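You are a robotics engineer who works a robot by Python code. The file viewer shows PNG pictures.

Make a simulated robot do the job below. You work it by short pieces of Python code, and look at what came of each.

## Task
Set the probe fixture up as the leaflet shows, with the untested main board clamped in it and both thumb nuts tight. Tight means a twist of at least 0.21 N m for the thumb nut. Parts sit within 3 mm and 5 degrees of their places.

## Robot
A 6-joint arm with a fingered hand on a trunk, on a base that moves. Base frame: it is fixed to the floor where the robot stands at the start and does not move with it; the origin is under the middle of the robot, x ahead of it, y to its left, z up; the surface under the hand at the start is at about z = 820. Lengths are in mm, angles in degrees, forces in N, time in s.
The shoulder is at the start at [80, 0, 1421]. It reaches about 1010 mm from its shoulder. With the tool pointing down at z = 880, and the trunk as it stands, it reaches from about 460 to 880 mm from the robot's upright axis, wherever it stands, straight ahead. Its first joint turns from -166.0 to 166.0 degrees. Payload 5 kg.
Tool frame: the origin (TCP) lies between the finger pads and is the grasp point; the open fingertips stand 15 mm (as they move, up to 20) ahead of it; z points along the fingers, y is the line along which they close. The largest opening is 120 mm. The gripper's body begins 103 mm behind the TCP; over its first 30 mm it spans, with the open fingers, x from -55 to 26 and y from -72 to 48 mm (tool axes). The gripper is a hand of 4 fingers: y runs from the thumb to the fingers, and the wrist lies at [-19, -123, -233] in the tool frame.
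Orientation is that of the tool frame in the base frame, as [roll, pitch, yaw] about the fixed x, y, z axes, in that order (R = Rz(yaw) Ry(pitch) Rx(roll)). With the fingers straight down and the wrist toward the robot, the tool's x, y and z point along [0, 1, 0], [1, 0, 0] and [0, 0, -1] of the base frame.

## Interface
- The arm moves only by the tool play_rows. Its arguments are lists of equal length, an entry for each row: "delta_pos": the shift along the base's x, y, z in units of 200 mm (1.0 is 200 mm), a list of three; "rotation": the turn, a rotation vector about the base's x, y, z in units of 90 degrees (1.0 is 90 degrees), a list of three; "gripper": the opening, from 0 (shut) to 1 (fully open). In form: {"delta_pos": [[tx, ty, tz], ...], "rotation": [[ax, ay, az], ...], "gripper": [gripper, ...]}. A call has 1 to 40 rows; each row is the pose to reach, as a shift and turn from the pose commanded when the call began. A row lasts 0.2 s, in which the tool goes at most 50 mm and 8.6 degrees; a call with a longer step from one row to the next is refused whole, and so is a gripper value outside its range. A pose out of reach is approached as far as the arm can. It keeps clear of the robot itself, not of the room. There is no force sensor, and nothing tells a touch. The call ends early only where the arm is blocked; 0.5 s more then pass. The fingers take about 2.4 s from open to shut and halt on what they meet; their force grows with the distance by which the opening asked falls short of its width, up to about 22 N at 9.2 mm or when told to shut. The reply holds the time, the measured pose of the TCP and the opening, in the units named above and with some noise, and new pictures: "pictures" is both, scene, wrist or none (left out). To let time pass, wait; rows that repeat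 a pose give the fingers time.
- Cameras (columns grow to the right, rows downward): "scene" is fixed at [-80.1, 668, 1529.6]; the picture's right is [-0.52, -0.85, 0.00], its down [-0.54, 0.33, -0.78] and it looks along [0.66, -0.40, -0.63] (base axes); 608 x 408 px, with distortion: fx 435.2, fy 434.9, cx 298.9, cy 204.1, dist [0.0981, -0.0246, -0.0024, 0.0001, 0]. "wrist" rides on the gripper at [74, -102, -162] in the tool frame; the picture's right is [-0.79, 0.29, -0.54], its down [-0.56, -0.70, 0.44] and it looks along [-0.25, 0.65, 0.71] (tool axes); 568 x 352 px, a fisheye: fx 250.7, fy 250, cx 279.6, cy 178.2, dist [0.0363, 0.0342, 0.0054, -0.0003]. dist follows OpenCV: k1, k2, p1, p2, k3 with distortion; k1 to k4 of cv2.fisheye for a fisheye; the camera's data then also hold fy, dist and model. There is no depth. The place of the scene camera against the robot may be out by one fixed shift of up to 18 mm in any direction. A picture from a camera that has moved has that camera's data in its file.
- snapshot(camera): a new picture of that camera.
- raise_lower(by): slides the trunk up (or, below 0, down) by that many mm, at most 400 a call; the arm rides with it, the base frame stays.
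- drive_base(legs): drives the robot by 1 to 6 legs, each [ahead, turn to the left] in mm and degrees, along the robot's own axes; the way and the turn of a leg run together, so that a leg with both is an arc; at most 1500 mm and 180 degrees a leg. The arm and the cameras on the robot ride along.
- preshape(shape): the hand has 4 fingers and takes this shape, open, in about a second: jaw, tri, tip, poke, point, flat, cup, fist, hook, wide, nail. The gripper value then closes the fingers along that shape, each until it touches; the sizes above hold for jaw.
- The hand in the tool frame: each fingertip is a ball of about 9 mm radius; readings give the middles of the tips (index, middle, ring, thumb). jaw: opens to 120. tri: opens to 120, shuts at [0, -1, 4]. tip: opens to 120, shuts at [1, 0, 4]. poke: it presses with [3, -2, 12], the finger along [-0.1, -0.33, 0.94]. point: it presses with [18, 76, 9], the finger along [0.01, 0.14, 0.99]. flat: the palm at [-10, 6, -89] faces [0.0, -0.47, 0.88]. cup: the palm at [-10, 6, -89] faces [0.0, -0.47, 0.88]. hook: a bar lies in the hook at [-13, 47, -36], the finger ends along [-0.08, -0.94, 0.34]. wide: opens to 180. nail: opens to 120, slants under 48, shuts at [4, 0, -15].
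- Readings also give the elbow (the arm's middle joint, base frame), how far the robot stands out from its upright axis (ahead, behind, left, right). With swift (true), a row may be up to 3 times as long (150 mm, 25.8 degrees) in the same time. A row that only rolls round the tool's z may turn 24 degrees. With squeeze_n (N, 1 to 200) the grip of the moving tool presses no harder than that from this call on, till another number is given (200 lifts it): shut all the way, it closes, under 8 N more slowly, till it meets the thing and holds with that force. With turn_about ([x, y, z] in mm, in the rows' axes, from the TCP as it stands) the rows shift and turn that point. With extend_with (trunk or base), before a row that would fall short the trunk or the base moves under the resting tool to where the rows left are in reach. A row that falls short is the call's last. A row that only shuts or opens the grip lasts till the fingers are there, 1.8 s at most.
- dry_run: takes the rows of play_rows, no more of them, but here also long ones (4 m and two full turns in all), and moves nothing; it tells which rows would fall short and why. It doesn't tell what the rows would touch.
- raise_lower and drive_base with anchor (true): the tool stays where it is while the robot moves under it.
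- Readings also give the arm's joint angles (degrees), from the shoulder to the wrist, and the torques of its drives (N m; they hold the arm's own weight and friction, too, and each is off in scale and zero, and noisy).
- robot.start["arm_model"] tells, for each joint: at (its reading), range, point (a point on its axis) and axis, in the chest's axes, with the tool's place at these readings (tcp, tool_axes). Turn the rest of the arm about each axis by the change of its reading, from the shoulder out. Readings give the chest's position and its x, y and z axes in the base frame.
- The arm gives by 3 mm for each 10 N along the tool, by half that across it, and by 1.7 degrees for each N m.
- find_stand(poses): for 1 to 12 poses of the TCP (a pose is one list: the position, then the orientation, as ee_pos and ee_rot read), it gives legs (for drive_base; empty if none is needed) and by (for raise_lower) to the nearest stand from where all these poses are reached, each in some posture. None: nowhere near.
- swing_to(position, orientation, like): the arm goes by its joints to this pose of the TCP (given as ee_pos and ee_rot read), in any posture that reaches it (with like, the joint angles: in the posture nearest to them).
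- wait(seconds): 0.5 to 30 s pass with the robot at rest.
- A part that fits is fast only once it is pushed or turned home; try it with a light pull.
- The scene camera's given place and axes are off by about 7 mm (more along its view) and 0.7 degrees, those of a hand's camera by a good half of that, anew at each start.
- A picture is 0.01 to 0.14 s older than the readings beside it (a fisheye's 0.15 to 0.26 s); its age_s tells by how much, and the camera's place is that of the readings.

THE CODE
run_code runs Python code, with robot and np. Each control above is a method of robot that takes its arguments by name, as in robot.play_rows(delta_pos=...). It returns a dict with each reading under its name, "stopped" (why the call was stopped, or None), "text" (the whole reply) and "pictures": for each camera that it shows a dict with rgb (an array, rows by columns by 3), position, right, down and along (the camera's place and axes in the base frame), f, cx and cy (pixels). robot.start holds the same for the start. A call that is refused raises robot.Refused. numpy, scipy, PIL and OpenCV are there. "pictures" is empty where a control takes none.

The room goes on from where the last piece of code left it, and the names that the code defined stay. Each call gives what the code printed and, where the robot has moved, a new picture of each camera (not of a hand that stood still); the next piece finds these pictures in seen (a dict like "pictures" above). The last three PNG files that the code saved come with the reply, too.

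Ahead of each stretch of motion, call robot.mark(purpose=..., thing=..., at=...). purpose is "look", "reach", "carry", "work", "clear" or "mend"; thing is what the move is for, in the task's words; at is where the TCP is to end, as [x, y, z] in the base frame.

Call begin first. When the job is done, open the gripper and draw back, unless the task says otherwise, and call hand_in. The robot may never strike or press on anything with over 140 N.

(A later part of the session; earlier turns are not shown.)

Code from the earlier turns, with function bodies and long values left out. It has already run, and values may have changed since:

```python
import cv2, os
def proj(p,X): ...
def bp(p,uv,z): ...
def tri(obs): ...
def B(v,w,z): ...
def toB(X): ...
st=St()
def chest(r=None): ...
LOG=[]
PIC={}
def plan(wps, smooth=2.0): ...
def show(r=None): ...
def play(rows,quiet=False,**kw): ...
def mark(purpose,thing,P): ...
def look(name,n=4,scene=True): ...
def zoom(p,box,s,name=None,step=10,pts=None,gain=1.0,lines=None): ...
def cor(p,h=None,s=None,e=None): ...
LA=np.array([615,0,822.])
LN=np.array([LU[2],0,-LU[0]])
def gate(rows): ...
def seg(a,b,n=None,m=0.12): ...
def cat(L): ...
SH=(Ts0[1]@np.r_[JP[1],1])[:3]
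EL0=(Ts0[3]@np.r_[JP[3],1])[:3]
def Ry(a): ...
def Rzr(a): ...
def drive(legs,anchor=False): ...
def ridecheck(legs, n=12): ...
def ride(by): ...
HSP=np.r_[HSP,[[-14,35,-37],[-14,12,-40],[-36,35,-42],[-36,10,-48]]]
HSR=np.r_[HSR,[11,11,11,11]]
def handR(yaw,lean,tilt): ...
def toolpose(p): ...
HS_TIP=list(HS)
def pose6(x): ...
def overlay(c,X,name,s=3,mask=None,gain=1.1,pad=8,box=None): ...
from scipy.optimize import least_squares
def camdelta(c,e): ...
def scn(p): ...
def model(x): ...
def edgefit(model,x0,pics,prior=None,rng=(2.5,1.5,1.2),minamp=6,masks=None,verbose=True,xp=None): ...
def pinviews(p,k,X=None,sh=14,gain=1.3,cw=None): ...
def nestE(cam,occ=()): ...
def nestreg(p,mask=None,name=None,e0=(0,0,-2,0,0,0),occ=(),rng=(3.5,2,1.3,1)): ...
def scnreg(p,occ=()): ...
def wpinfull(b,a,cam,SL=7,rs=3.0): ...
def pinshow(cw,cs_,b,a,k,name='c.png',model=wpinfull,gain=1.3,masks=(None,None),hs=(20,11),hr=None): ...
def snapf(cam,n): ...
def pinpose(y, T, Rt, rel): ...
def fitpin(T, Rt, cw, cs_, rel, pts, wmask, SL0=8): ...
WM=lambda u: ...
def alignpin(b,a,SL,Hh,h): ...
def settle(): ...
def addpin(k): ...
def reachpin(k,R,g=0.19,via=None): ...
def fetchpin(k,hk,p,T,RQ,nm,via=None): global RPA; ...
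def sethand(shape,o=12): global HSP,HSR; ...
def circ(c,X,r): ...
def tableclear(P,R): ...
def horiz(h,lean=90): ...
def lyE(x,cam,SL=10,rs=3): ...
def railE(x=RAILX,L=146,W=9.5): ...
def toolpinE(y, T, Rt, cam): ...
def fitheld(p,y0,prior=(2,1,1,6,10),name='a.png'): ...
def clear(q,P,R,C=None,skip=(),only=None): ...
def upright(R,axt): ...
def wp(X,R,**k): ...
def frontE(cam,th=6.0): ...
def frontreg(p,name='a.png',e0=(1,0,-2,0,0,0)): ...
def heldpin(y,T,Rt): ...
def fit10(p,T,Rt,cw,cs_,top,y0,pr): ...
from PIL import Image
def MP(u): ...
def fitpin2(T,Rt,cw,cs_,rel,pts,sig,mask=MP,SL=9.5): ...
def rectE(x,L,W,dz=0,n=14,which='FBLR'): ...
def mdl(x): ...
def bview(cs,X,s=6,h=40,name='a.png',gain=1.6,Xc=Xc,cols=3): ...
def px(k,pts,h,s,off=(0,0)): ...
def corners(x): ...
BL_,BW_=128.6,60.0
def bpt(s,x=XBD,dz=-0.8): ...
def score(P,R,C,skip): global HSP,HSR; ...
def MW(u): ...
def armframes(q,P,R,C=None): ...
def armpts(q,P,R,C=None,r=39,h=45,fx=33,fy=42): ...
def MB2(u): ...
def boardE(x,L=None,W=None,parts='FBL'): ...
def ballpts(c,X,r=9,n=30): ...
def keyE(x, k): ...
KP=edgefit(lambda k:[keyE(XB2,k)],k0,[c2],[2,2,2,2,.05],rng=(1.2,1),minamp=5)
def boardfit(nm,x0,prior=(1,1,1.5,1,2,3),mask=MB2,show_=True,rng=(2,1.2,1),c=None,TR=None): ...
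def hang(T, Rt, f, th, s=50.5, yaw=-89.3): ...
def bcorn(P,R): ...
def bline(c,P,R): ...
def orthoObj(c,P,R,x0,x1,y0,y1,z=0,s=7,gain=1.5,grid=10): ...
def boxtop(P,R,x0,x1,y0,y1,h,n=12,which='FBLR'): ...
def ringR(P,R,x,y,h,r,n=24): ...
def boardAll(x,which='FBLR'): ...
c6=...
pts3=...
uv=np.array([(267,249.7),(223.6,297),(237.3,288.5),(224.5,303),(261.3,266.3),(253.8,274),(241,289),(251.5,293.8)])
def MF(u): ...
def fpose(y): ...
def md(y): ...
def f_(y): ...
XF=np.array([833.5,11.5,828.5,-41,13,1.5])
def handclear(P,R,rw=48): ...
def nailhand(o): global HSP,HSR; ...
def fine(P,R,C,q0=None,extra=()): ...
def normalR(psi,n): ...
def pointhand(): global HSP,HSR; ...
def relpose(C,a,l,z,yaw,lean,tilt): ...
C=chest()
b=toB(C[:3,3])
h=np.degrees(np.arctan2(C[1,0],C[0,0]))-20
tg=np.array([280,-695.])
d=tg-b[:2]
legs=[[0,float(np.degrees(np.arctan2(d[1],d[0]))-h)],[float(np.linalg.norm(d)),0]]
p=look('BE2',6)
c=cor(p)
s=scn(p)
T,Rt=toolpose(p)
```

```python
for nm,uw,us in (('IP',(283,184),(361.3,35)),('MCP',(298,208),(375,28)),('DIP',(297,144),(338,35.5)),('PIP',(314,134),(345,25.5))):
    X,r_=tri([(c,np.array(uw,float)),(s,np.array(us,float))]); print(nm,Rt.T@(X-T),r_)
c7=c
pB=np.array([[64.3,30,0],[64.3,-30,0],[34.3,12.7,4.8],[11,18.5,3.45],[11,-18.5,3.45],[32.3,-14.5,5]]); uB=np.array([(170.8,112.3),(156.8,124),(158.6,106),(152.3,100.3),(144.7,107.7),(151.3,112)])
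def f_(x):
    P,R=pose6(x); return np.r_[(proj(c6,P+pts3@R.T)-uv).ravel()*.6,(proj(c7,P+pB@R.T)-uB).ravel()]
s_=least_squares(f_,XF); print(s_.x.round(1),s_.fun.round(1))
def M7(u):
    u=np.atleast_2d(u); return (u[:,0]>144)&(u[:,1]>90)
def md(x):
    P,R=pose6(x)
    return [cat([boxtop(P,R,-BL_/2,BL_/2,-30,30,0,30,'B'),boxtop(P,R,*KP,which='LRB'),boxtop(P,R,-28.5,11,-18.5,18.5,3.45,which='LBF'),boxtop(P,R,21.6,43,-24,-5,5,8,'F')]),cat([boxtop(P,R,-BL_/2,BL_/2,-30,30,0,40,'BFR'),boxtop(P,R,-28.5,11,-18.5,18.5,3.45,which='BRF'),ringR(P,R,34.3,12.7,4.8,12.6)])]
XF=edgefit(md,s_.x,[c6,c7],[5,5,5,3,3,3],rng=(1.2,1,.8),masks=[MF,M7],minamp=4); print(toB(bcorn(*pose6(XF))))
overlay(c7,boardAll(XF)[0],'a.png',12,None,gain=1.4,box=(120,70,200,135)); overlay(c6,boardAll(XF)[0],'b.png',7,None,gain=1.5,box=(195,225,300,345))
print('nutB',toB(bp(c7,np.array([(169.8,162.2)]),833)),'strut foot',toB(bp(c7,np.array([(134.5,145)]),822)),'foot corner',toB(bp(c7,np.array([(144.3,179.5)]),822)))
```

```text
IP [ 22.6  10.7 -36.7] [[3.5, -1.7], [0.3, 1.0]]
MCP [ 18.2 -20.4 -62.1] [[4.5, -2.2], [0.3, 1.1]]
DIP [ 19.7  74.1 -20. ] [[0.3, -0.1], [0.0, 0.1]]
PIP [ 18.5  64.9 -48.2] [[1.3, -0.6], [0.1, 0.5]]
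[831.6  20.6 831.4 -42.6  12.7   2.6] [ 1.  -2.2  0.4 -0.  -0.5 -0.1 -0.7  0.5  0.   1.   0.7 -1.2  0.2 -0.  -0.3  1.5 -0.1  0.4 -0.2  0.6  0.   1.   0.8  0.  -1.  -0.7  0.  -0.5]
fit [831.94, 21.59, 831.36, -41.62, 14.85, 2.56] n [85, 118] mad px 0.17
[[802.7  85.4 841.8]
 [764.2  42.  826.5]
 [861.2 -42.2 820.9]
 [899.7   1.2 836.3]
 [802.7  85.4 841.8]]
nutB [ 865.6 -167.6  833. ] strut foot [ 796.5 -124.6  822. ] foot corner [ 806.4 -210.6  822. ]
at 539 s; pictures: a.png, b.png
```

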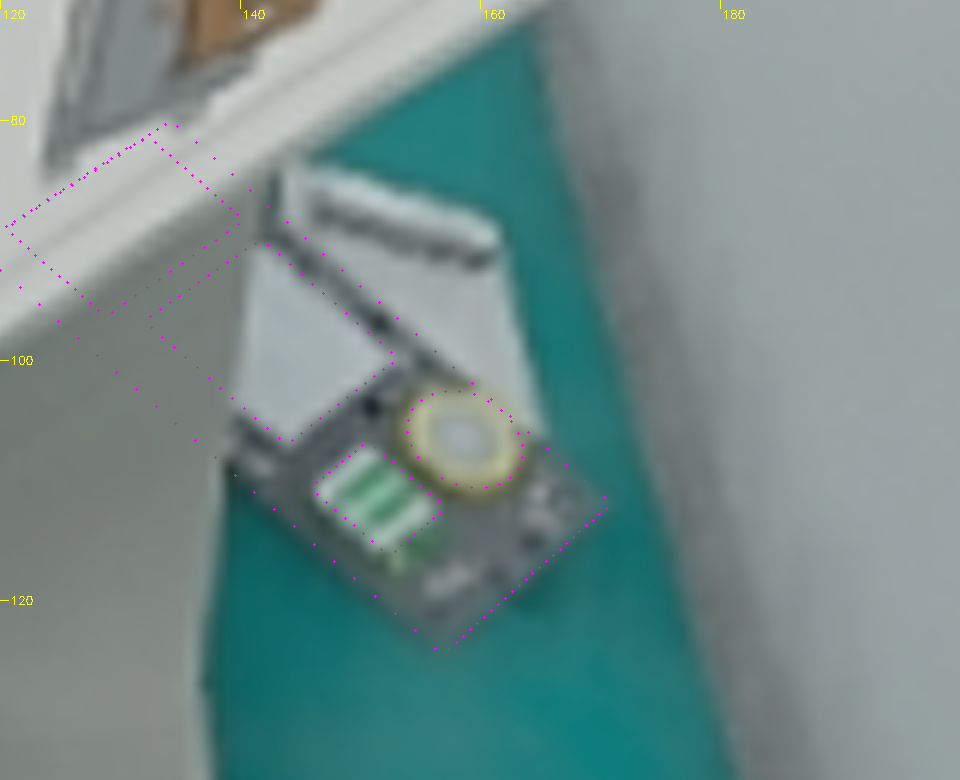

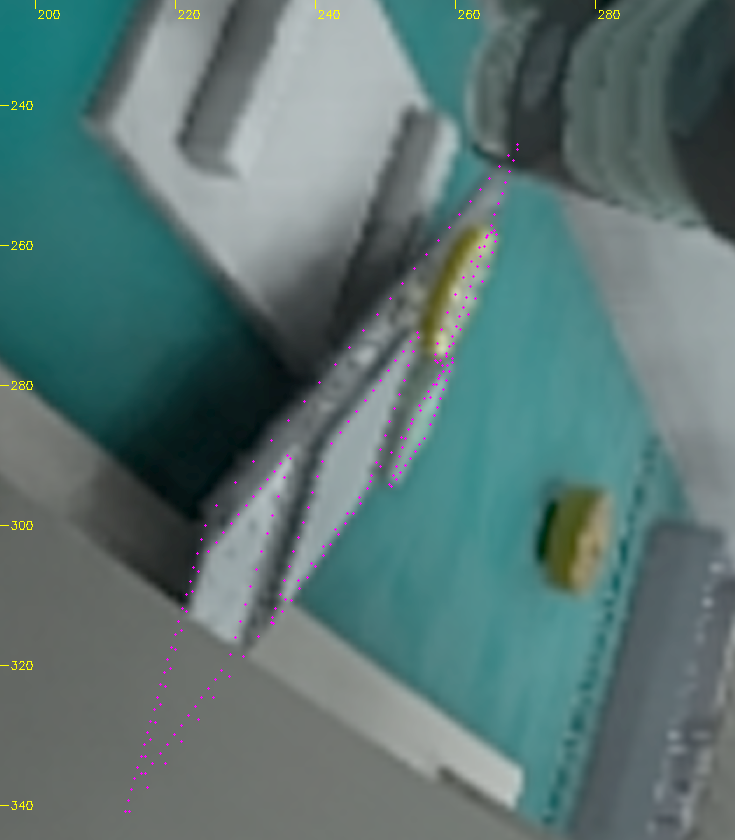

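```python
XF=np.array([832,19,830.3,-41.6,14,2.3])
def pointhand():
    global HSP,HSR
    L=[((18.3,76.6,-0.5),9.5),((19,74,-20),11),((18.5,65,-48),12),((12,48,-80),14),((23.5,37.8,-29),10),((21,11,-36),12),((16,-20,-62),15),((4,-33,-85),18)]+HS_TIP[8:20]+[((74,-102,-162),12),((79,-112,-172),18),((50,-100,-170),10),((25,-90,-170),10)]
    HSP=np.array([a for a,b in L],float); HSR=np.array([b for a,b in L],float)
def dstrut(X,w):
    w={122:124,-130:-127}.get(w,w)
    A=np.array([798,822.]); Bq=np.array([615+152*.78,822+262*.78]); t=(Bq-A)/np.linalg.norm(Bq-A); n=np.array([t[1],-t[0]])
    Y=X[:,[0,2]]; s=np.clip((Y-A)@t,0,np.linalg.norm(Bq-A)); de=np.linalg.norm(Y-(A+s[:,None]*t),axis=1)
    inside=((Y-A)@n<0)&((X-LA)@LN>0); de=np.where(inside,0,np.where((X-LA)@LN<0,np.abs((X-LA)@LN)+0*de,de))
    de=np.where(X[:,2]>Bq[1],np.maximum(de,X[:,2]-Bq[1]),de)
    return np.hypot(de,np.maximum(np.abs(X[:,1]-w)-3,0))
pointhand(); PT=np.array([18.3,76.6,-0.5]); C=chest()
def elbowz(q,C):
    A=C[:3,:3]@Rzr(-np.radians(q[0])); return toB(C[:3,:3]@SH+C[:3,3]+A@Ry(-np.radians(q[1]))@(EL0-SH))
for X in ((829,79,853),(826,76,834),(812,40,832),(797,-5,831.5)):
    print(X)
    for z in (1130,1165,1200):
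        Cz=C.copy(); Cz[2,3]=z; res=[]
        for psi in (78,84,90,96,102):
            for lean in (-24,-18,-12,-6,0,6):
                for tilt in (-8,-12,-16):
                    R=handR(psi,lean,tilt); a=fine(B(*X)-R@PT,R,Cz); res.append((a[0],a[1],a[2],psi,lean,tilt,np.round(a[3]).tolist(),np.round(elbowz(a[3],Cz)).tolist()))
        res.sort(key=lambda t:-t[0]); print('  ',z,res[0]); print('       ',res[1])
```

```text
(829, 79, 853)
   1130 (14.6, 'sR', 21, 96, 6, -12, [-27.0, 65.0, 0.0, 40.0, 36.0, -70.0, -56.0], [631.0, -398.0, 991.0])
        (14.4, 'wall', -413, 96, 6, -16, [-26.0, 62.0, 0.0, 43.0, 40.0, -69.0, -58.0], [631.0, -407.0, 974.0])
   1165 (14.7, 'wall', -412, 96, 6, -16, [-26.0, 61.0, 0.0, 39.0, 41.0, -65.0, -61.0], [629.0, -409.0, 1002.0])
        (14.6, 'sR', 21, 96, 6, -12, [-27.0, 63.0, 0.0, 37.0, 37.0, -67.0, -59.0], [629.0, -400.0, 1018.0])
   1200 (15.3, 'wall', -412, 96, 6, -16, [-26.0, 61.0, 0.0, 34.0, 43.0, -61.0, -65.0], [628.0, -409.0, 1036.0])
        (13.0, 'wall', -412, 78, -18, -8, [-27.0, 63.0, 0.0, 30.0, 40.0, -65.0, -34.0], [632.0, -403.0, 1052.0])
(826, 76, 834)
   1130 (12.6, 'sR', 20, 96, 6, -16, [-26.0, 60.0, 0.0, 43.0, 40.0, -68.0, -59.0], [627.0, -410.0, 962.0])
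        (9.9, 'sR', 21, 96, 6, -12, [-27.0, 63.0, 0.0, 41.0, 36.0, -70.0, -56.0], [628.0, -402.0, 978.0])
   1165 (12.6, 'sR', 20, 96, 6, -16, [-26.0, 60.0, 0.0, 39.0, 41.0, -64.0, -62.0], [625.0, -412.0, 992.0])
        (9.9, 'wall', -412, 90, -6, -16, [-26.0, 61.0, 0.0, 35.0, 44.0, -64.0, -52.0], [631.0, -413.0, 1000.0])
   1200 (12.6, 'sR', 20, 96, 6, -16, [-26.0, 60.0, 0.0, 33.0, 44.0, -59.0, -67.0], [625.0, -412.0, 1028.0])
        (11.3, 'wall', -412, 90, -6, -16, [-26.0, 62.0, 0.0, 27.0, 47.0, -60.0, -58.0], [633.0, -411.0, 1041.0])
(812, 40, 832)
   1130 (33.2, 'leaf', 21, 90, 0, -16, [-25.0, 51.0, 0.0, 62.0, 38.0, -75.0, -45.0], [608.0, -438.0, 904.0])
        (32.8, 'sR', 20, 96, 6, -12, [-26.0, 55.0, 0.0, 58.0, 35.0, -77.0, -52.0], [616.0, -425.0, 927.0])
   1165 (33.2, 'leaf', 21, 90, 0, -16, [-25.0, 49.0, 0.0, 59.0, 38.0, -71.0, -48.0], [603.0, -442.0, 929.0])
        (32.8, 'sR', 20, 96, 6, -12, [-26.0, 53.0, 0.0, 55.0, 36.0, -74.0, -55.0], [611.0, -429.0, 951.0])
   1200 (33.2, 'leaf', 21, 90, 0, -16, [-25.0, 48.0, 0.0, 56.0, 40.0, -68.0, -51.0], [600.0, -445.0, 958.0])
        (32.8, 'sR', 20, 96, 6, -12, [-26.0, 52.0, 0.0, 52.0, 37.0, -70.0, -58.0], [608.0, -432.0, 979.0])
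(797, -5, 831.5)
   1130 (23.1, 'sR', 6, 102, 6, -8, [-24.0, 53.0, 0.0, 64.0, 36.0, -87.0, -55.0], [620.0, -438.0, 917.0])
        (21.1, 'sR', 6, 102, 6, -12, [-23.0, 51.0, 0.0, 65.0, 39.0, -85.0, -57.0], [619.0, -447.0, 906.0])
   1165 (23.1, 'sR', 6, 102, 6, -8, [-24.0, 51.0, 0.0, 62.0, 36.0, -84.0, -58.0], [614.0, -443.0, 940.0])
        (21.1, 'sR', 6, 102, 6, -12, [-23.0, 50.0, 0.0, 62.0, 40.0, -82.0, -60.0], [613.0, -452.0, 930.0])
   1200 (23.1, 'sR', 6, 102, 6, -8, [-24.0, 50.0, 0.0, 59.0, 36.0, -80.0, -60.0], [609.0, -447.0, 966.0])
        (21.1, 'sR', 6, 102, 6, -12, [-23.0, 48.0, 0.0, 59.0, 40.0, -78.0, -63.0], [608.0, -456.0, 957.0])
at 539 s; pictures: none, as the robot has not moved
```

```python
def finerows(rows,C=None,extra=('nutB','tray'),q0=None):
    C=chest() if C is None else C; q=np.array(st.r['joint angles']) if q0 is None else q0; out=[]
    for P,R,g in rows:
        a=fine(P,R,C,q0=q,extra=extra); q=a[3]; out.append((a[0],a[1],a[2],round(elbowz(q,C)[2])))
    i=int(np.argmin([o[0] for o in out])); print('fine: worst',out[i],'row',i,'of',len(rows),'lowest elbow',min(o[3] for o in out),'q end',np.round(q)); return out[i][0],q
RPT=handR(95,5,-13)
def tipat(v,w,z,R=None): R=RPT if R is None else R; return B(v,w,z)-R@PT
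wA=[dict(P=tipat(838,-135,1045),R=RPT,v=40,w=7.5)]
rows=plan(wA,2.3); m,qa=finerows(rows); gate(rows)
for dz in (-40,-80,-120,-165):
    Cz=chest().copy(); Cz[2,3]+=dz; print(dz,fine(wA[0]['P']+[0,0,dz],RPT,Cz,q0=qa,extra=('nutB','tray')))
sv=(st.P.copy(),st.R.copy()); st.P,st.R=wA[0]['P']+[0,0,-165],RPT
try: rows=plan([dict(P=tipat(834,10,868),v=30),dict(P=tipat(829,79,857),v=18),dict(P=tipat(826,77,834),v=8),dict(P=tipat(797,-5,831.5),v=10)],2); finerows(rows,Cz,q0=qa)
finally: st.P,st.R=sv
```

```text
fine: worst (12.6, 'wall', -414, 1065) row 8 of 9 lowest elbow 964 q end [-12.  41.   0.  84.  43. -94. -53.]
-40 (12.6, 'wall', -414, array([-11.6,  41.4,   0. ,  83.7,  42.8, -94.2, -52.9]))
-80 (12.6, 'wall', -414, array([-11.6,  41.4,   0. ,  83.7,  42.8, -94.2, -52.9]))
-120 (12.6, 'wall', -414, array([-11.6,  41.4,   0. ,  83.7,  42.8, -94.2, -52.9]))
-165 (12.6, 'wall', -414, array([-11.6,  41.4,   0. ,  83.7,  42.8, -94.2, -52.9]))
fine: worst (9.2, 'sR', 6, 916) row 22 of 23 lowest elbow 903 q end [-24.  44.   0.  69.  37. -79. -52.]
at 539 s; pictures: scene, wrist
```

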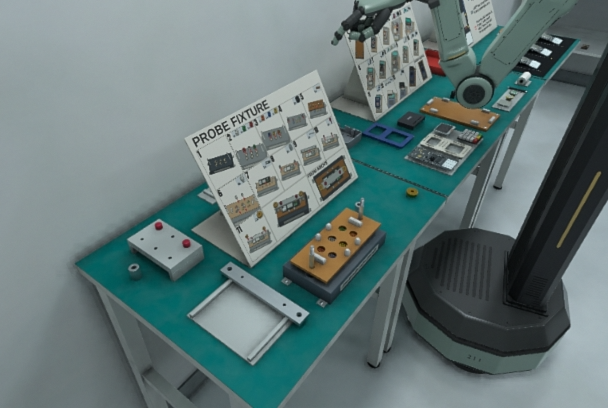

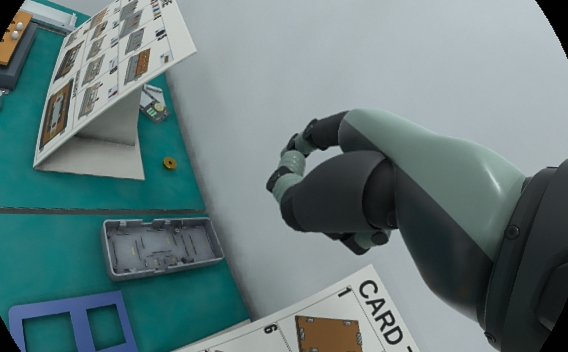

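```python
print('black box',toB(bp(s,np.array([(400.5,117.5)]),840)))
wA=[dict(P=tipat(832,-85,1035),R=RPT,v=42,w=7.5)]
rows=plan(wA,2.3); m,qa=finerows(rows)
for dz in (-40,-80,-120,-155):
    Cz=chest().copy(); Cz[2,3]+=dz; a=fine(wA[0]['P']+[0,0,dz],RPT,Cz,q0=qa,extra=('nutB','tray')); m=min(m,a[0]); print(dz,a[:3],elbowz(a[3],Cz))
assert m>12
mark('mend','main board',tipat(826,77,834))
gate(rows); play(rows); ride(-155); settle()
p=look('BE3',8); c=cor(p)
zoom(c,(0,0,568,352),2,'w.png',step=0,pts=proj(c,bcorn(*pose6(XF))))
Image.fromarray(zoom(p['scene'],(200,0,608,200),3)).save('s.png')
```

```text
black box [ 674.3 -553.6  840. ]
fine: worst (17.5, 'wall', -414, 1076) row 9 of 10 lowest elbow 964 q end [-16.  44.   0.  78.  40. -89. -53.]
-40 (17.5, 'wall', -414) [ 615.1 -498.9 1036.5]
-80 (17.5, 'wall', -414) [ 615.1 -498.9  996.5]
-120 (17.5, 'wall', -414) [ 615.1 -498.9  956.5]
-155 (17.5, 'wall', -414) [ 615.1 -498.9  921.5]
t 541.8 bench [ 856.6 -157.7 1020.5] err [-1.6 -0.2  1.6] [ 0.2 -0.1  0.1] w 115.2 q [-16.0, 43.3, 0.0, 78.4, 40.5, -89.1, -52.6] stopped None
t 544.2 bench [ 855.6 -156.7  866.1] err [-2.6  0.8  2.2] [ 0.3 -0.2  0. ] w 115.2 q [-16.0, 43.3, 0.0, 78.4, 40.5, -89.0, -52.5] stopped None
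chest z 1190.9
at 545 s; pictures: scene, wrist, w.png, s.png
```

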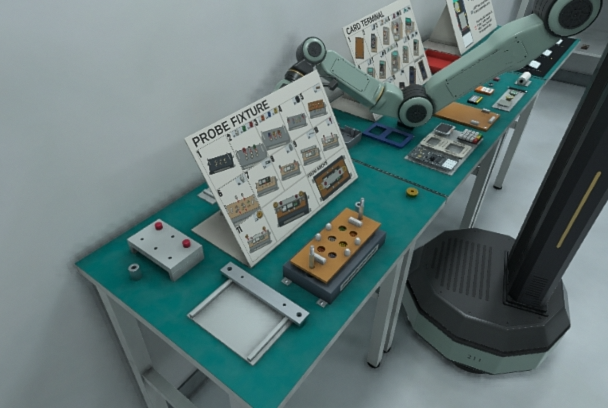

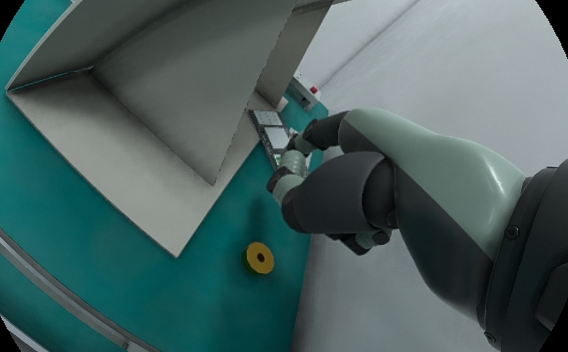

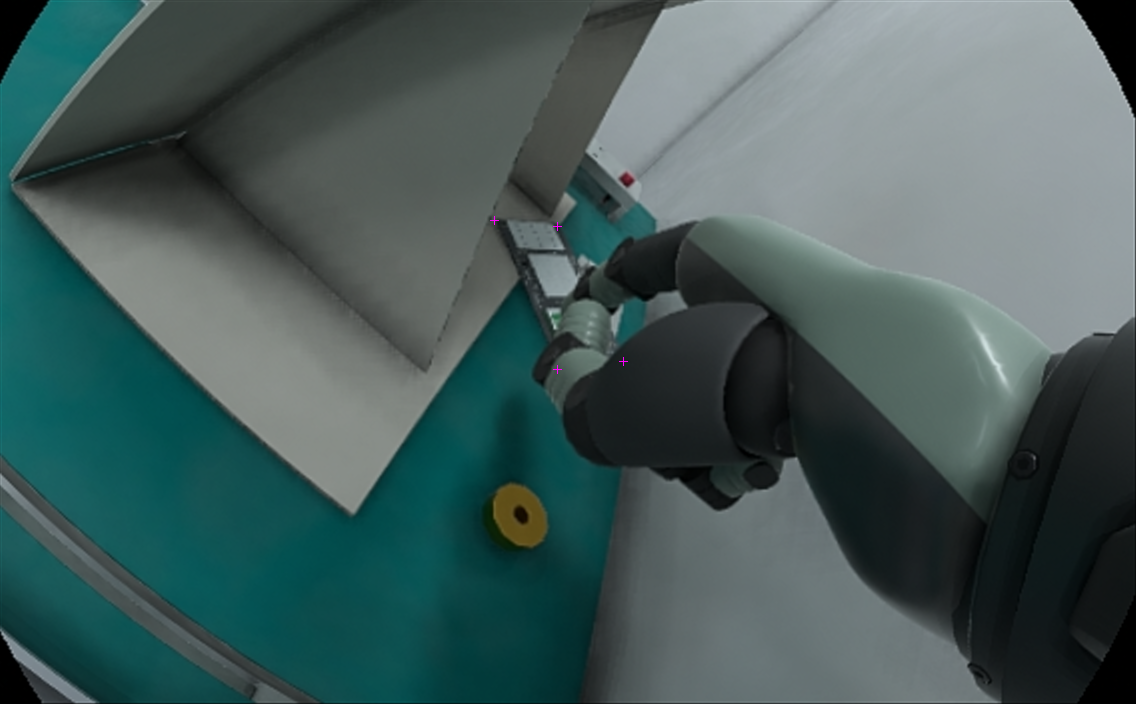

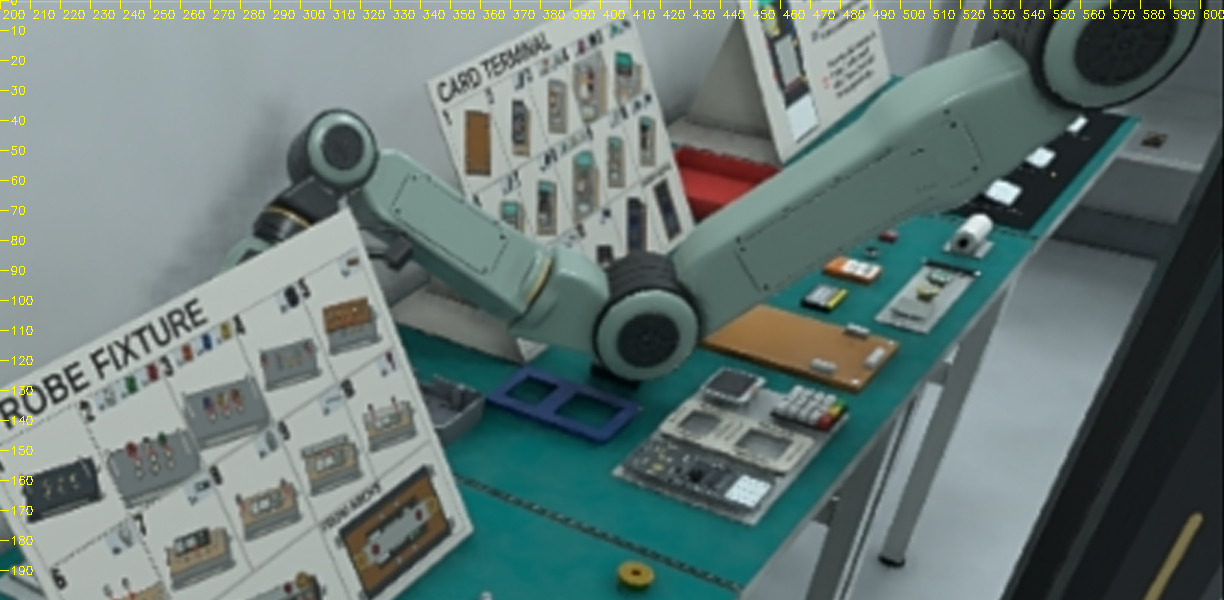

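```python
c2_=cor(PIC['BD2']); zoom(c2_,(95,205,215,325),8,'a.png',gain=1.5,lines=[(proj(c2_,seg(B(720,208,z),B(806,208,z),20)[0]),col) for z,col in ((819,(255,0,255)),(822,(255,255,0)))])
zoom(c,(160,80,320,290),5,'b.png',gain=1.4,pts=proj(c,boardAll(XF)[0][::3]));
```

```text
at 545 s; pictures: a.png, b.png
```

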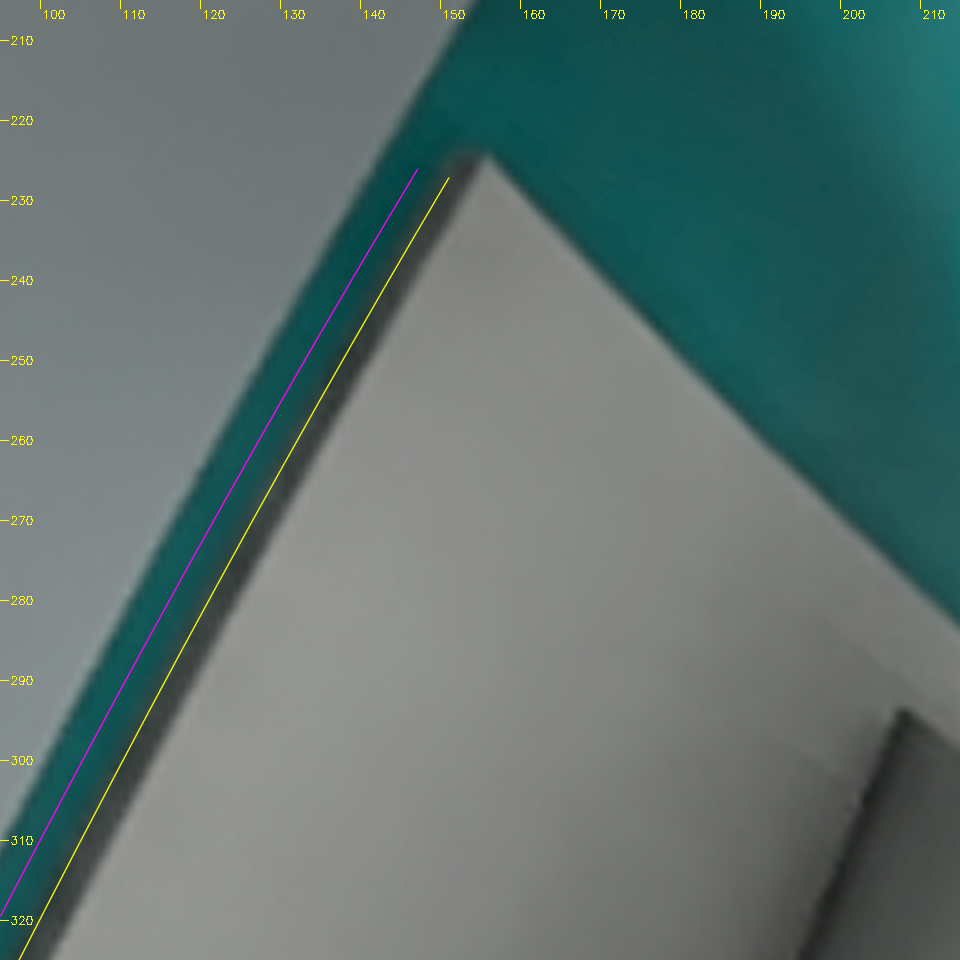

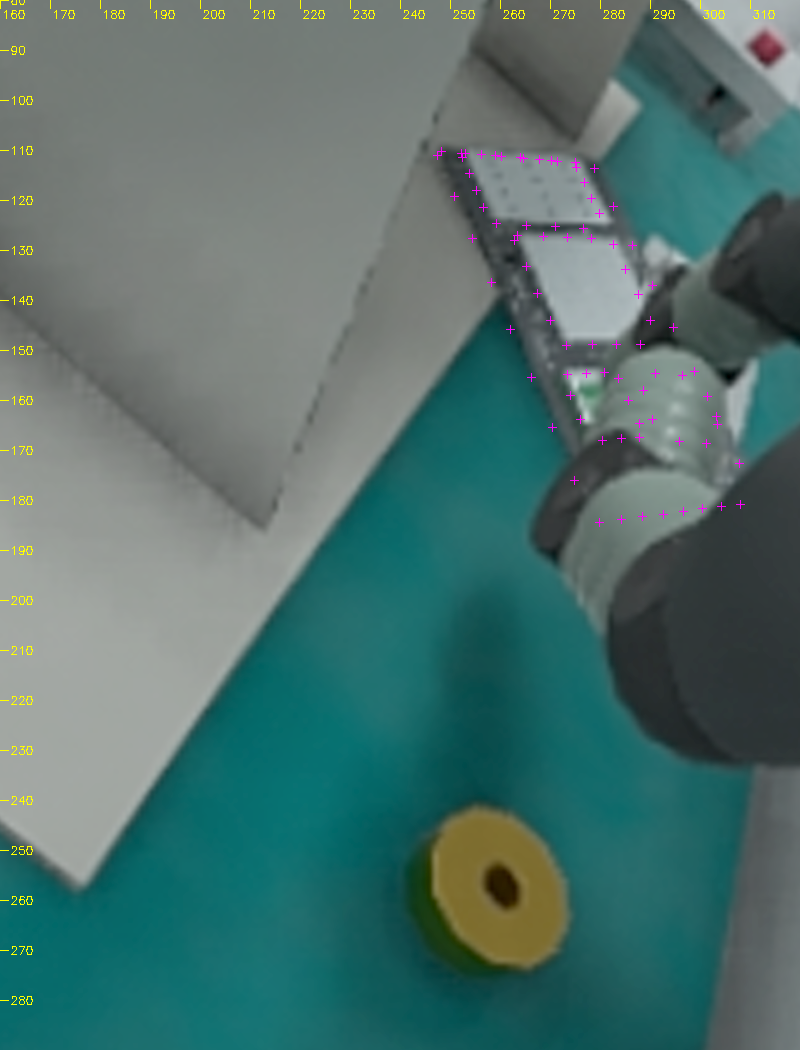

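```python
EZ=np.array([0,0,-2.2,0,0,0])
def wc(p): return camdelta(cor(p),EZ)
def wtool(p): T,Rt=toolpose(p); return T+EZ[:3],Rt
_m=np.zeros((352,568),np.uint8); cv2.fillPoly(_m,[np.array([(263,186),(275,166),(278,152),(290,131),(312,116),(350,104),(568,104),(568,352),(470,352),(420,300),(390,250),(360,258),(300,235),(280,215)])],1)
def MPT(u):
    u=np.atleast_2d(u); return _m[np.clip(u[:,1].astype(int),0,351),np.clip(u[:,0].astype(int),0,567)]==0
def bE(x,which='FBLR'):
    P,R=pose6(x); return cat([boxtop(P,R,-BL_/2,BL_/2,-30,30,0,36,which),boxtop(P,R,*KP,n=16),boxtop(P,R,-28.5,11,-18.5,18.5,3.45,16),ringR(P,R,34.3,12.7,4.8,12.6)])
c8=wc(p); T,Rt=wtool(p)
x8=edgefit(lambda x:[bE(x,'FBL')],XF,[c8],[2,2,1.5,2,2,2],rng=(1.5,1.2,1),masks=[MPT],minamp=4); print(toB(bcorn(*pose6(x8))))
overlay(c8,bE(x8)[0],'a.png',10,MPT,gain=1.4,box=(240,100,315,190))
print('foot corner',toB(bp(c8,np.array([(176.3,257.3)]),822)),'strut',toB(bp(c8,np.array([(213.3,185.5)]),822)),'nut',toB(bp(c8,np.array([(260.3,257.2)]),833)))
print('tool minus cmd',toB(T-st.P),[toB(np.array(r['ee_pos'])) for r in LOG[-2:]])
Pf,Rf=pose6(x8)
for xx in (-50,-42,-35): print(xx,toB(Pf+Rf@[xx,30,-0.8]))
```

```text
fit [832.0, 19.34, 830.14, -41.6, 15.06, 1.91] n [180] mad px 0.24
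[[802.8  83.2 840. ]
 [764.3  39.9 824.4]
 [861.2 -44.6 820.3]
 [899.7  -1.3 835.9]
 [802.8  83.2 840. ]]
foot corner [ 806.4 -212.9  822. ] strut [ 796.4 -128.   822. ] nut [ 865.2 -170.9  833. ]
tool minus cmd [-1.9  0.4 -0.6] [array([ 791.6, -440.1, 1069.3]), array([ 856.6, -157.7, 1020.5])]
-50 [813.7  74.  838.8]
-42 [819.7  68.8 838.5]
-35 [825.   64.2 838.3]
at 545 s; pictures: a.png
```

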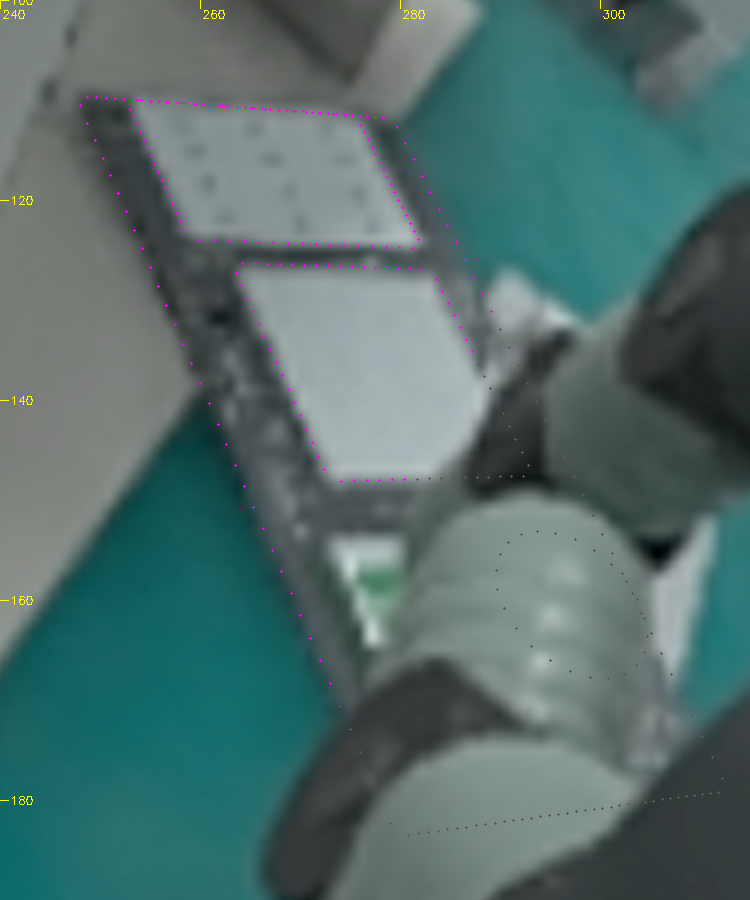

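```python
OFF=B(-2.0,0.3,-0.5)
wB=[dict(P=tipat(832,15,868),v=30),dict(P=tipat(827,80,857),v=18),dict(P=tipat(826,80.5,850),v=8),dict(P=tipat(826,80,831),v=7)]
rows=plan(wB,1.6); m,_=finerows(rows); assert m>5
rows=[(P-OFF,R,g) for P,R,g in rows]; gate(rows); play(rows); settle(); print(st.r['joint torques'],st.r['fingertips'][0])
def lookB(nm,x0,prior=(6,6,2,6,3,2),rng=(2.5,1.5,1.2,1),which='FBL',mask=None,box=None):
    global c8,T,Rt,p
    mask=mask or MPT
    p=look(nm,8,scene=False); c8=wc(p); T,Rt=wtool(p); f=np.array(st.r['fingertips'])
    x=edgefit(lambda x:[bE(x,which)],x0,[c8],prior,rng=rng,masks=[mask],minamp=4); print(toB(bcorn(*pose6(x)))[:4].tolist())
    overlay(c8,bE(x)[0],'a.png',0,mask,gain=1.4,pad=25,box=box)
    P_,R_=pose6(x); print('index',toB(T+Rt@f[0]),'in board',R_.T@(T+Rt@f[0]-P_),'thumb in board',R_.T@(T+Rt@f[3]-P_),'tool-cmd',toB(T-st.P)); return x
x9=lookB('BE4',x8,prior=(2,2,1.5,2,2,2))
```

```text
fine: worst (5.8, 'sR', 21, 1034) row 12 of 13 lowest elbow 926 q end [-27.  62.   0.  31.  40. -60. -63.]
t 547.7 bench [851.6   7.7 817.8] err [-2.6  0.5  2.4] [ 0.2 -0.2  0. ] w 115.2 q [-27.3, 61.3, 0.0, 33.3, 39.3, -61.3, -61.7] stopped None
[1.42, 34.47, 0.56, 9.85, 1.17, 0.93, -0.04] [17.4, 74.9, 0.1]
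fit [833.45, 16.26, 830.98, -41.88, 14.32, 1.62] n [157] mad px 0.16
[[804.6992712846402, 80.47353030750493, 840.165262608885], [765.8927845566764, 37.187104975642825, 825.3213423106113], [862.209182018041, -47.95209778935695, 821.7960433722718], [901.0156687460048, -4.665672457494858, 836.6399636705455]]
index [827.6  78.  830.4] in board [-45.3  40.6 -12.3] thumb in board [-17.6  11.1  17.9] tool-cmd [-1.4 -0.1 -0.5]
at 548 s; pictures: scene, wrist, a.png
```

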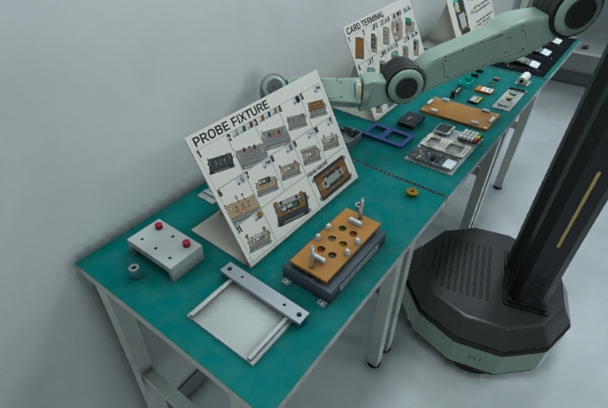

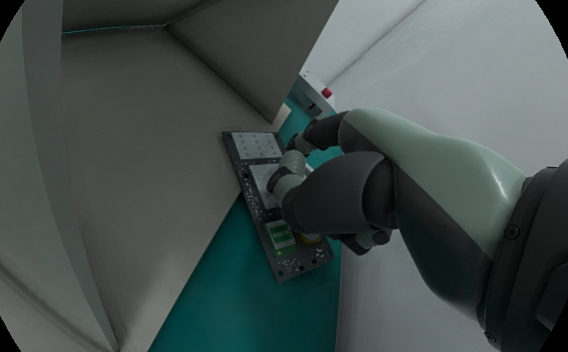

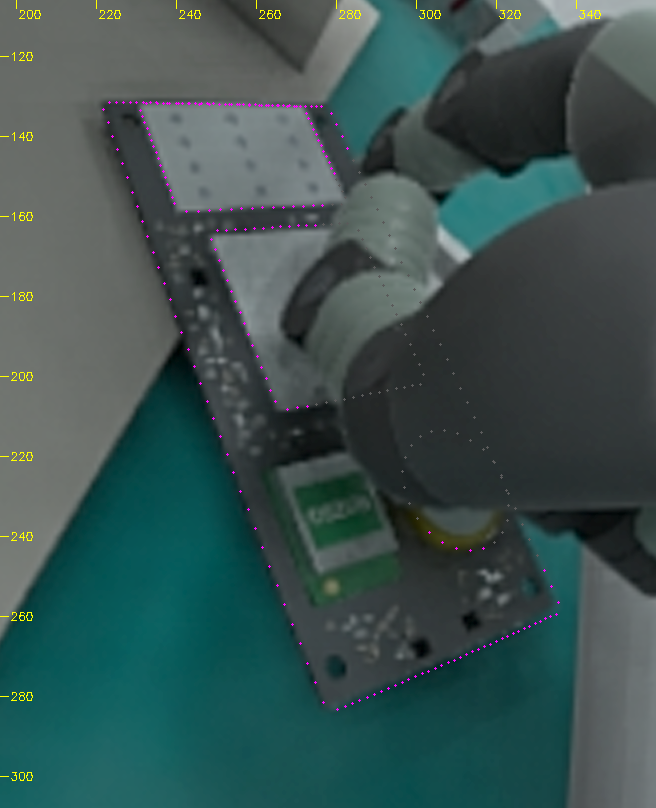

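```python
def mv(*wps,smooth=1.5,need=4,**kw):
    rows=plan(wps,smooth); m,_=finerows(rows)
    if m<need: raise RuntimeError('too near')
    gate(rows); return play(rows,**kw)
P0=st.P.copy()
mv(dict(P=P0+B(-7,-44,-0.2),v=7)); settle(); print(st.r['fingertips'][0])
p=look('BE5',8,scene=False); zoom(p,(170,90,360,330),4,'w.png',gain=1.4);
```

```text
fine: worst (8.9, 'sR', 21, 1032) row 0 of 8 lowest elbow 973 q end [-25.  52.   0.  51.  38. -70. -57.]
t 550.2 bench [845.1 -37.2 814.9] err [-2.1 -0.3 -0.3] [ 0.2 -0.2  0. ] w 115.2 q [-25.0, 51.6, 0.0, 53.1, 37.7, -70.5, -56.8] stopped None
[17.4, 74.9, 0.1]
at 551 s; pictures: scene, wrist, w.png
```

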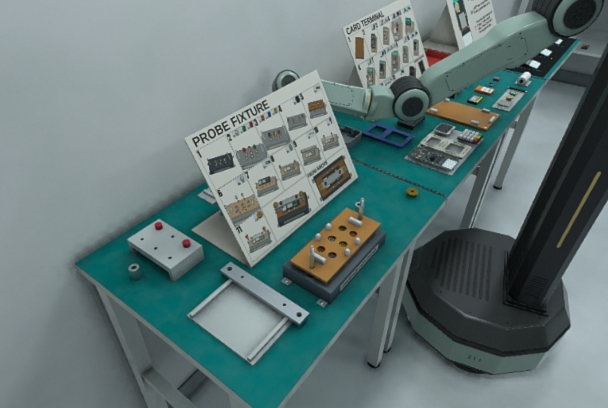

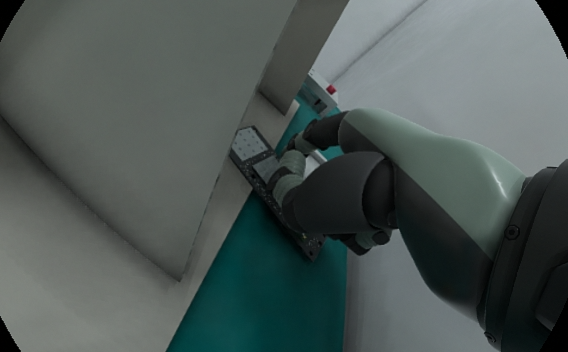

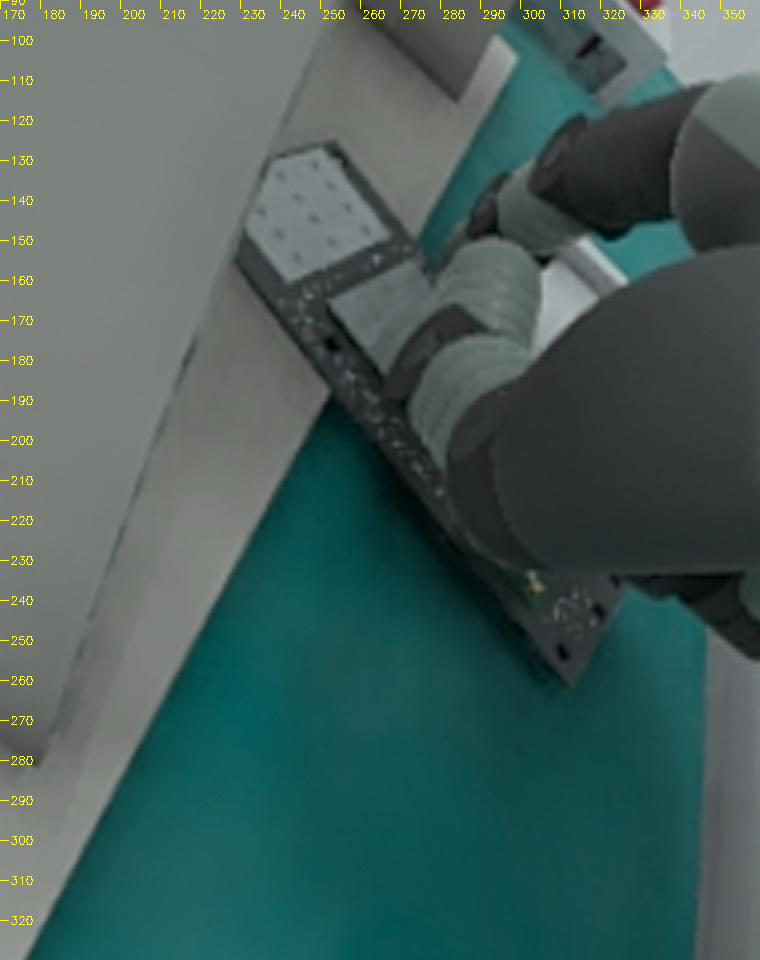

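```python
def pnp(c,pts,uv_,x0,sig=(50,50,3,50,4,3)):
    x0=np.array(x0,float)
    def f_(x):
        P,R=pose6(x); return np.r_[(proj(c,P+np.array(pts)@R.T)-np.array(uv_)).ravel()/0.6,(x-x0)/np.array(sig)]
    s_=least_squares(f_,x0); print(s_.x.round(1),s_.fun[:-6].round(1)); return s_.x
c8=wc(p)
x0=pnp(c8,[[-64.3,30,0],[-63.8,21.9,.5],[-35.3,21.9,.5],[-35.3,-21.7,.5],[-28.5,-18.5,3.45],[-28.5,18.5,3.45],[64.3,-30,0]],[(253.5,125),(249.5,127),(267,149),(244,161),(252,165),(273,155),(312.5,261.5)],[820,-5,823,-15,2,1])
def MS(u): u=np.atleast_2d(u); return MPT(u)&(u[:,0]>238-(u[:,1]-127)*0.38+1.5)
x10=lookB('BE5',x0,prior=(3,3,1.5,3,2,2),mask=MS,which='FBLR',rng=(1.5,1.2,1))
```

```text
[828.7  -6.4 821.8 -16.1  -0.2   1.9] [-0.1  0.7  0.7 -0.6  0.7  0.8 -1.   0.5  1.  -0.2 -1.3 -1.4  0.1  0.1]
fit [828.81, -7.21, 822.64, -16.91, 2.25, 0.56] n [129] mad px 0.14
[[776.0093484732696, 40.143264261501436, 824.4529354354754], [758.5715634485855, -17.21854801122313, 822.0979096985441], [881.6203452458666, -54.57314824879236, 820.8365059977123], [899.0581302705507, 2.788664023932179, 823.1915317346436]]
index [820.2  33.3 829.1] in board [-20.   36.4   4.8] thumb in board [-9.6 -7.3 27.8] tool-cmd [-1.9 -1.  -1.6]
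at 551 s; pictures: a.png
```

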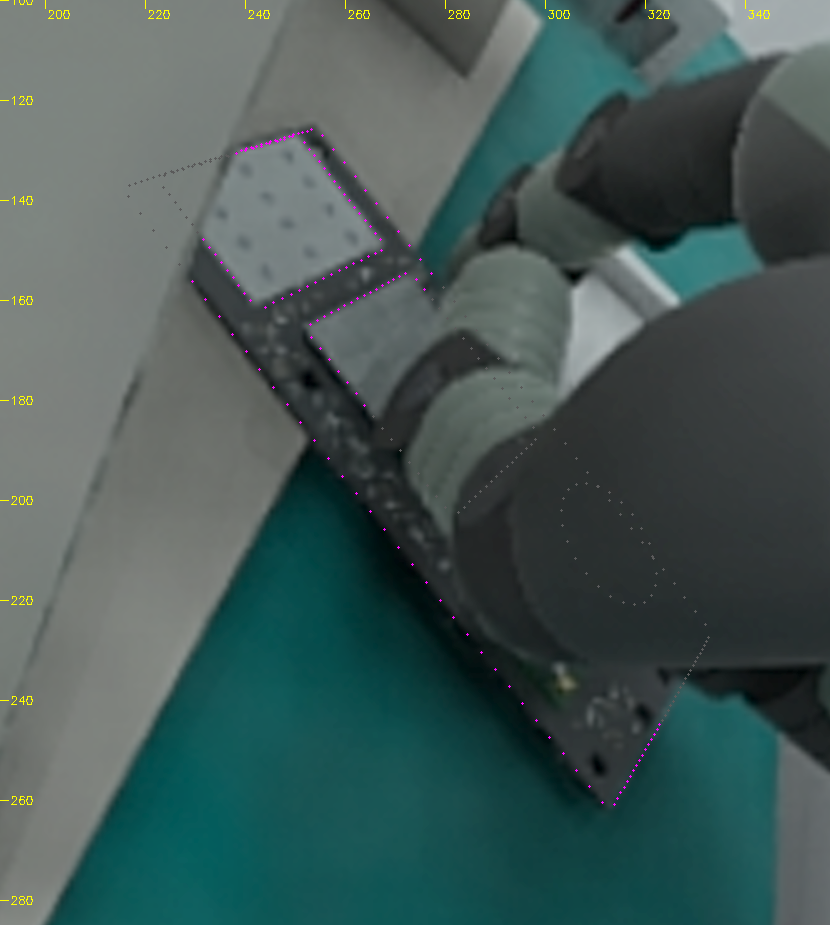

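```python
P0=st.P.copy()
mv(dict(P=P0+B(-5.5,-54,0.5),v=8)); settle(); print(st.r['fingertips'][0])
p=look('BE6',8,scene=False); c8=wc(p); zoom(c8,(170,90,360,330),4,'w.png',gain=1.4,pts=proj(c8,bcorn(*pose6([835,-56,822.3,1,0,1.5]))));
```

```text
fine: worst (24.1, 'sR', 6, 930) row 8 of 9 lowest elbow 930 q end [-22.  45.   0.  66.  38. -78. -55.]
t 552.8 bench [840.1 -90.6 818. ] err [-1.6  0.2  2.3] [ 0.3 -0.1  0. ] w 0.0 q [-21.7, 44.5, 0.0, 67.4, 38.3, -78.0, -54.8] stopped None
[17.6, 76.1, 0.1]
at 553 s; pictures: scene, wrist, w.png
```

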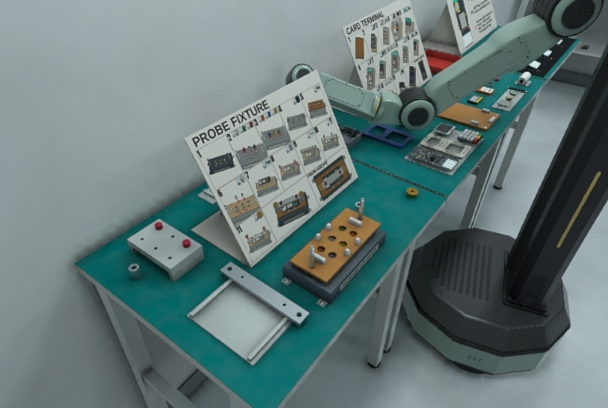

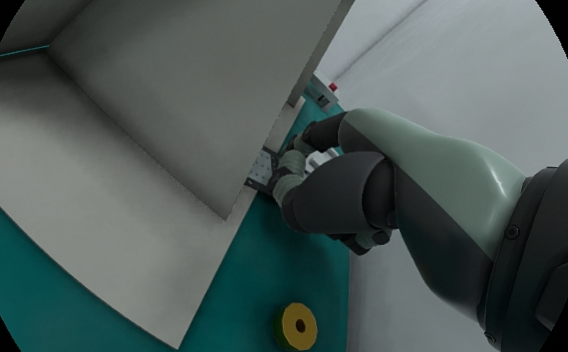

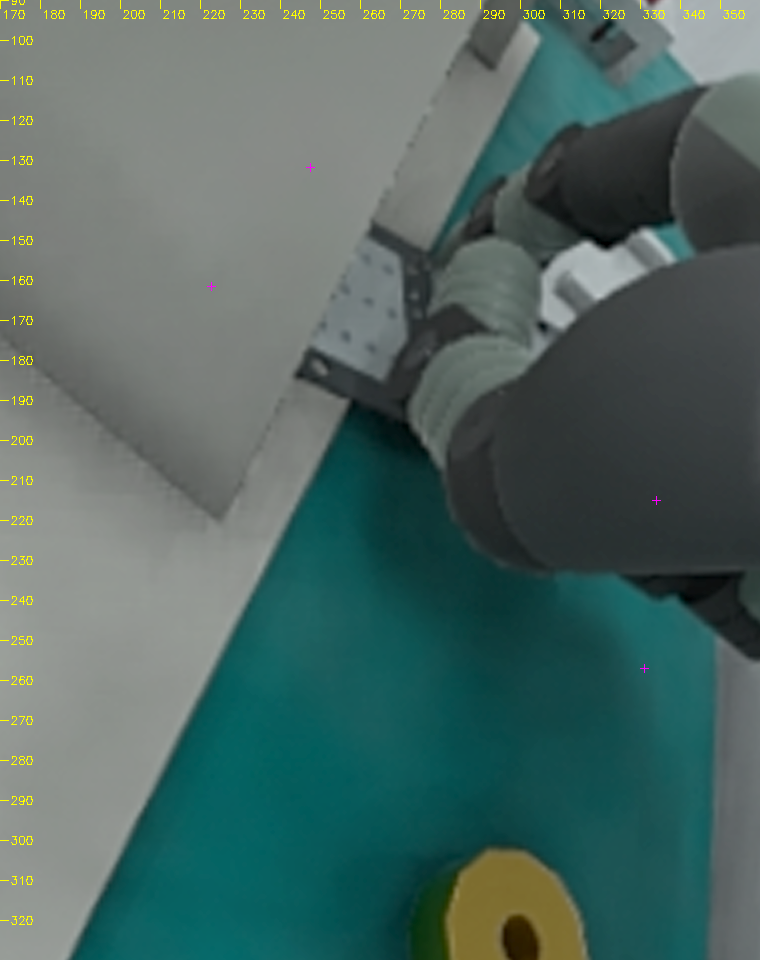

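```python
x0=pnp(c8,[[-64.3,-30,0],[-58,-25,0],[-35.3,-21.7,.5],[-35.3,21.9,.5],[-63.8,-21.7,.5]],[(244,184),(250,182),(266.5,185.3),(270.7,156),(248,176)],[840,-45,822.2,25,0,1.6],sig=(50,50,.8,50,1,.5))
def MS(u): u=np.atleast_2d(u); return MPT(u)&(u[:,0]>263-(u[:,1]-147)*0.5+1.5)
x11=lookB('BE6',x0,prior=(3,3,.7,3,.7,.4),mask=MS,which='FBLR',rng=(1.5,1.2,1),box=(225,125,345,240))
```

```text
[842.3 -32.7 819.9  23.1   1.3   1.3] [-0.3 -1.7  0.4 -1.   8.1  5.9 -1.9 -2.6 -5.  -1.5]
fit [842.36, -30.64, 820.12, 25.02, 1.46, 1.22] n [34] mad px 0.13
[[771.4421733621807, -30.68013587441487, 822.2413192622367], [796.8095551034897, -85.03241643788665, 820.7163467574507], [913.2866991984356, -30.593496604649285, 817.988910071556], [887.9193174571267, 23.758783958822534, 819.5138825763421]]
index [814.8 -19.2 831.6] in board [-20.3  22.3  10.5] thumb in board [-42.8 -18.7  31.9] tool-cmd [-1.3 -0.5  0.1]
at 553 s; pictures: a.png
```

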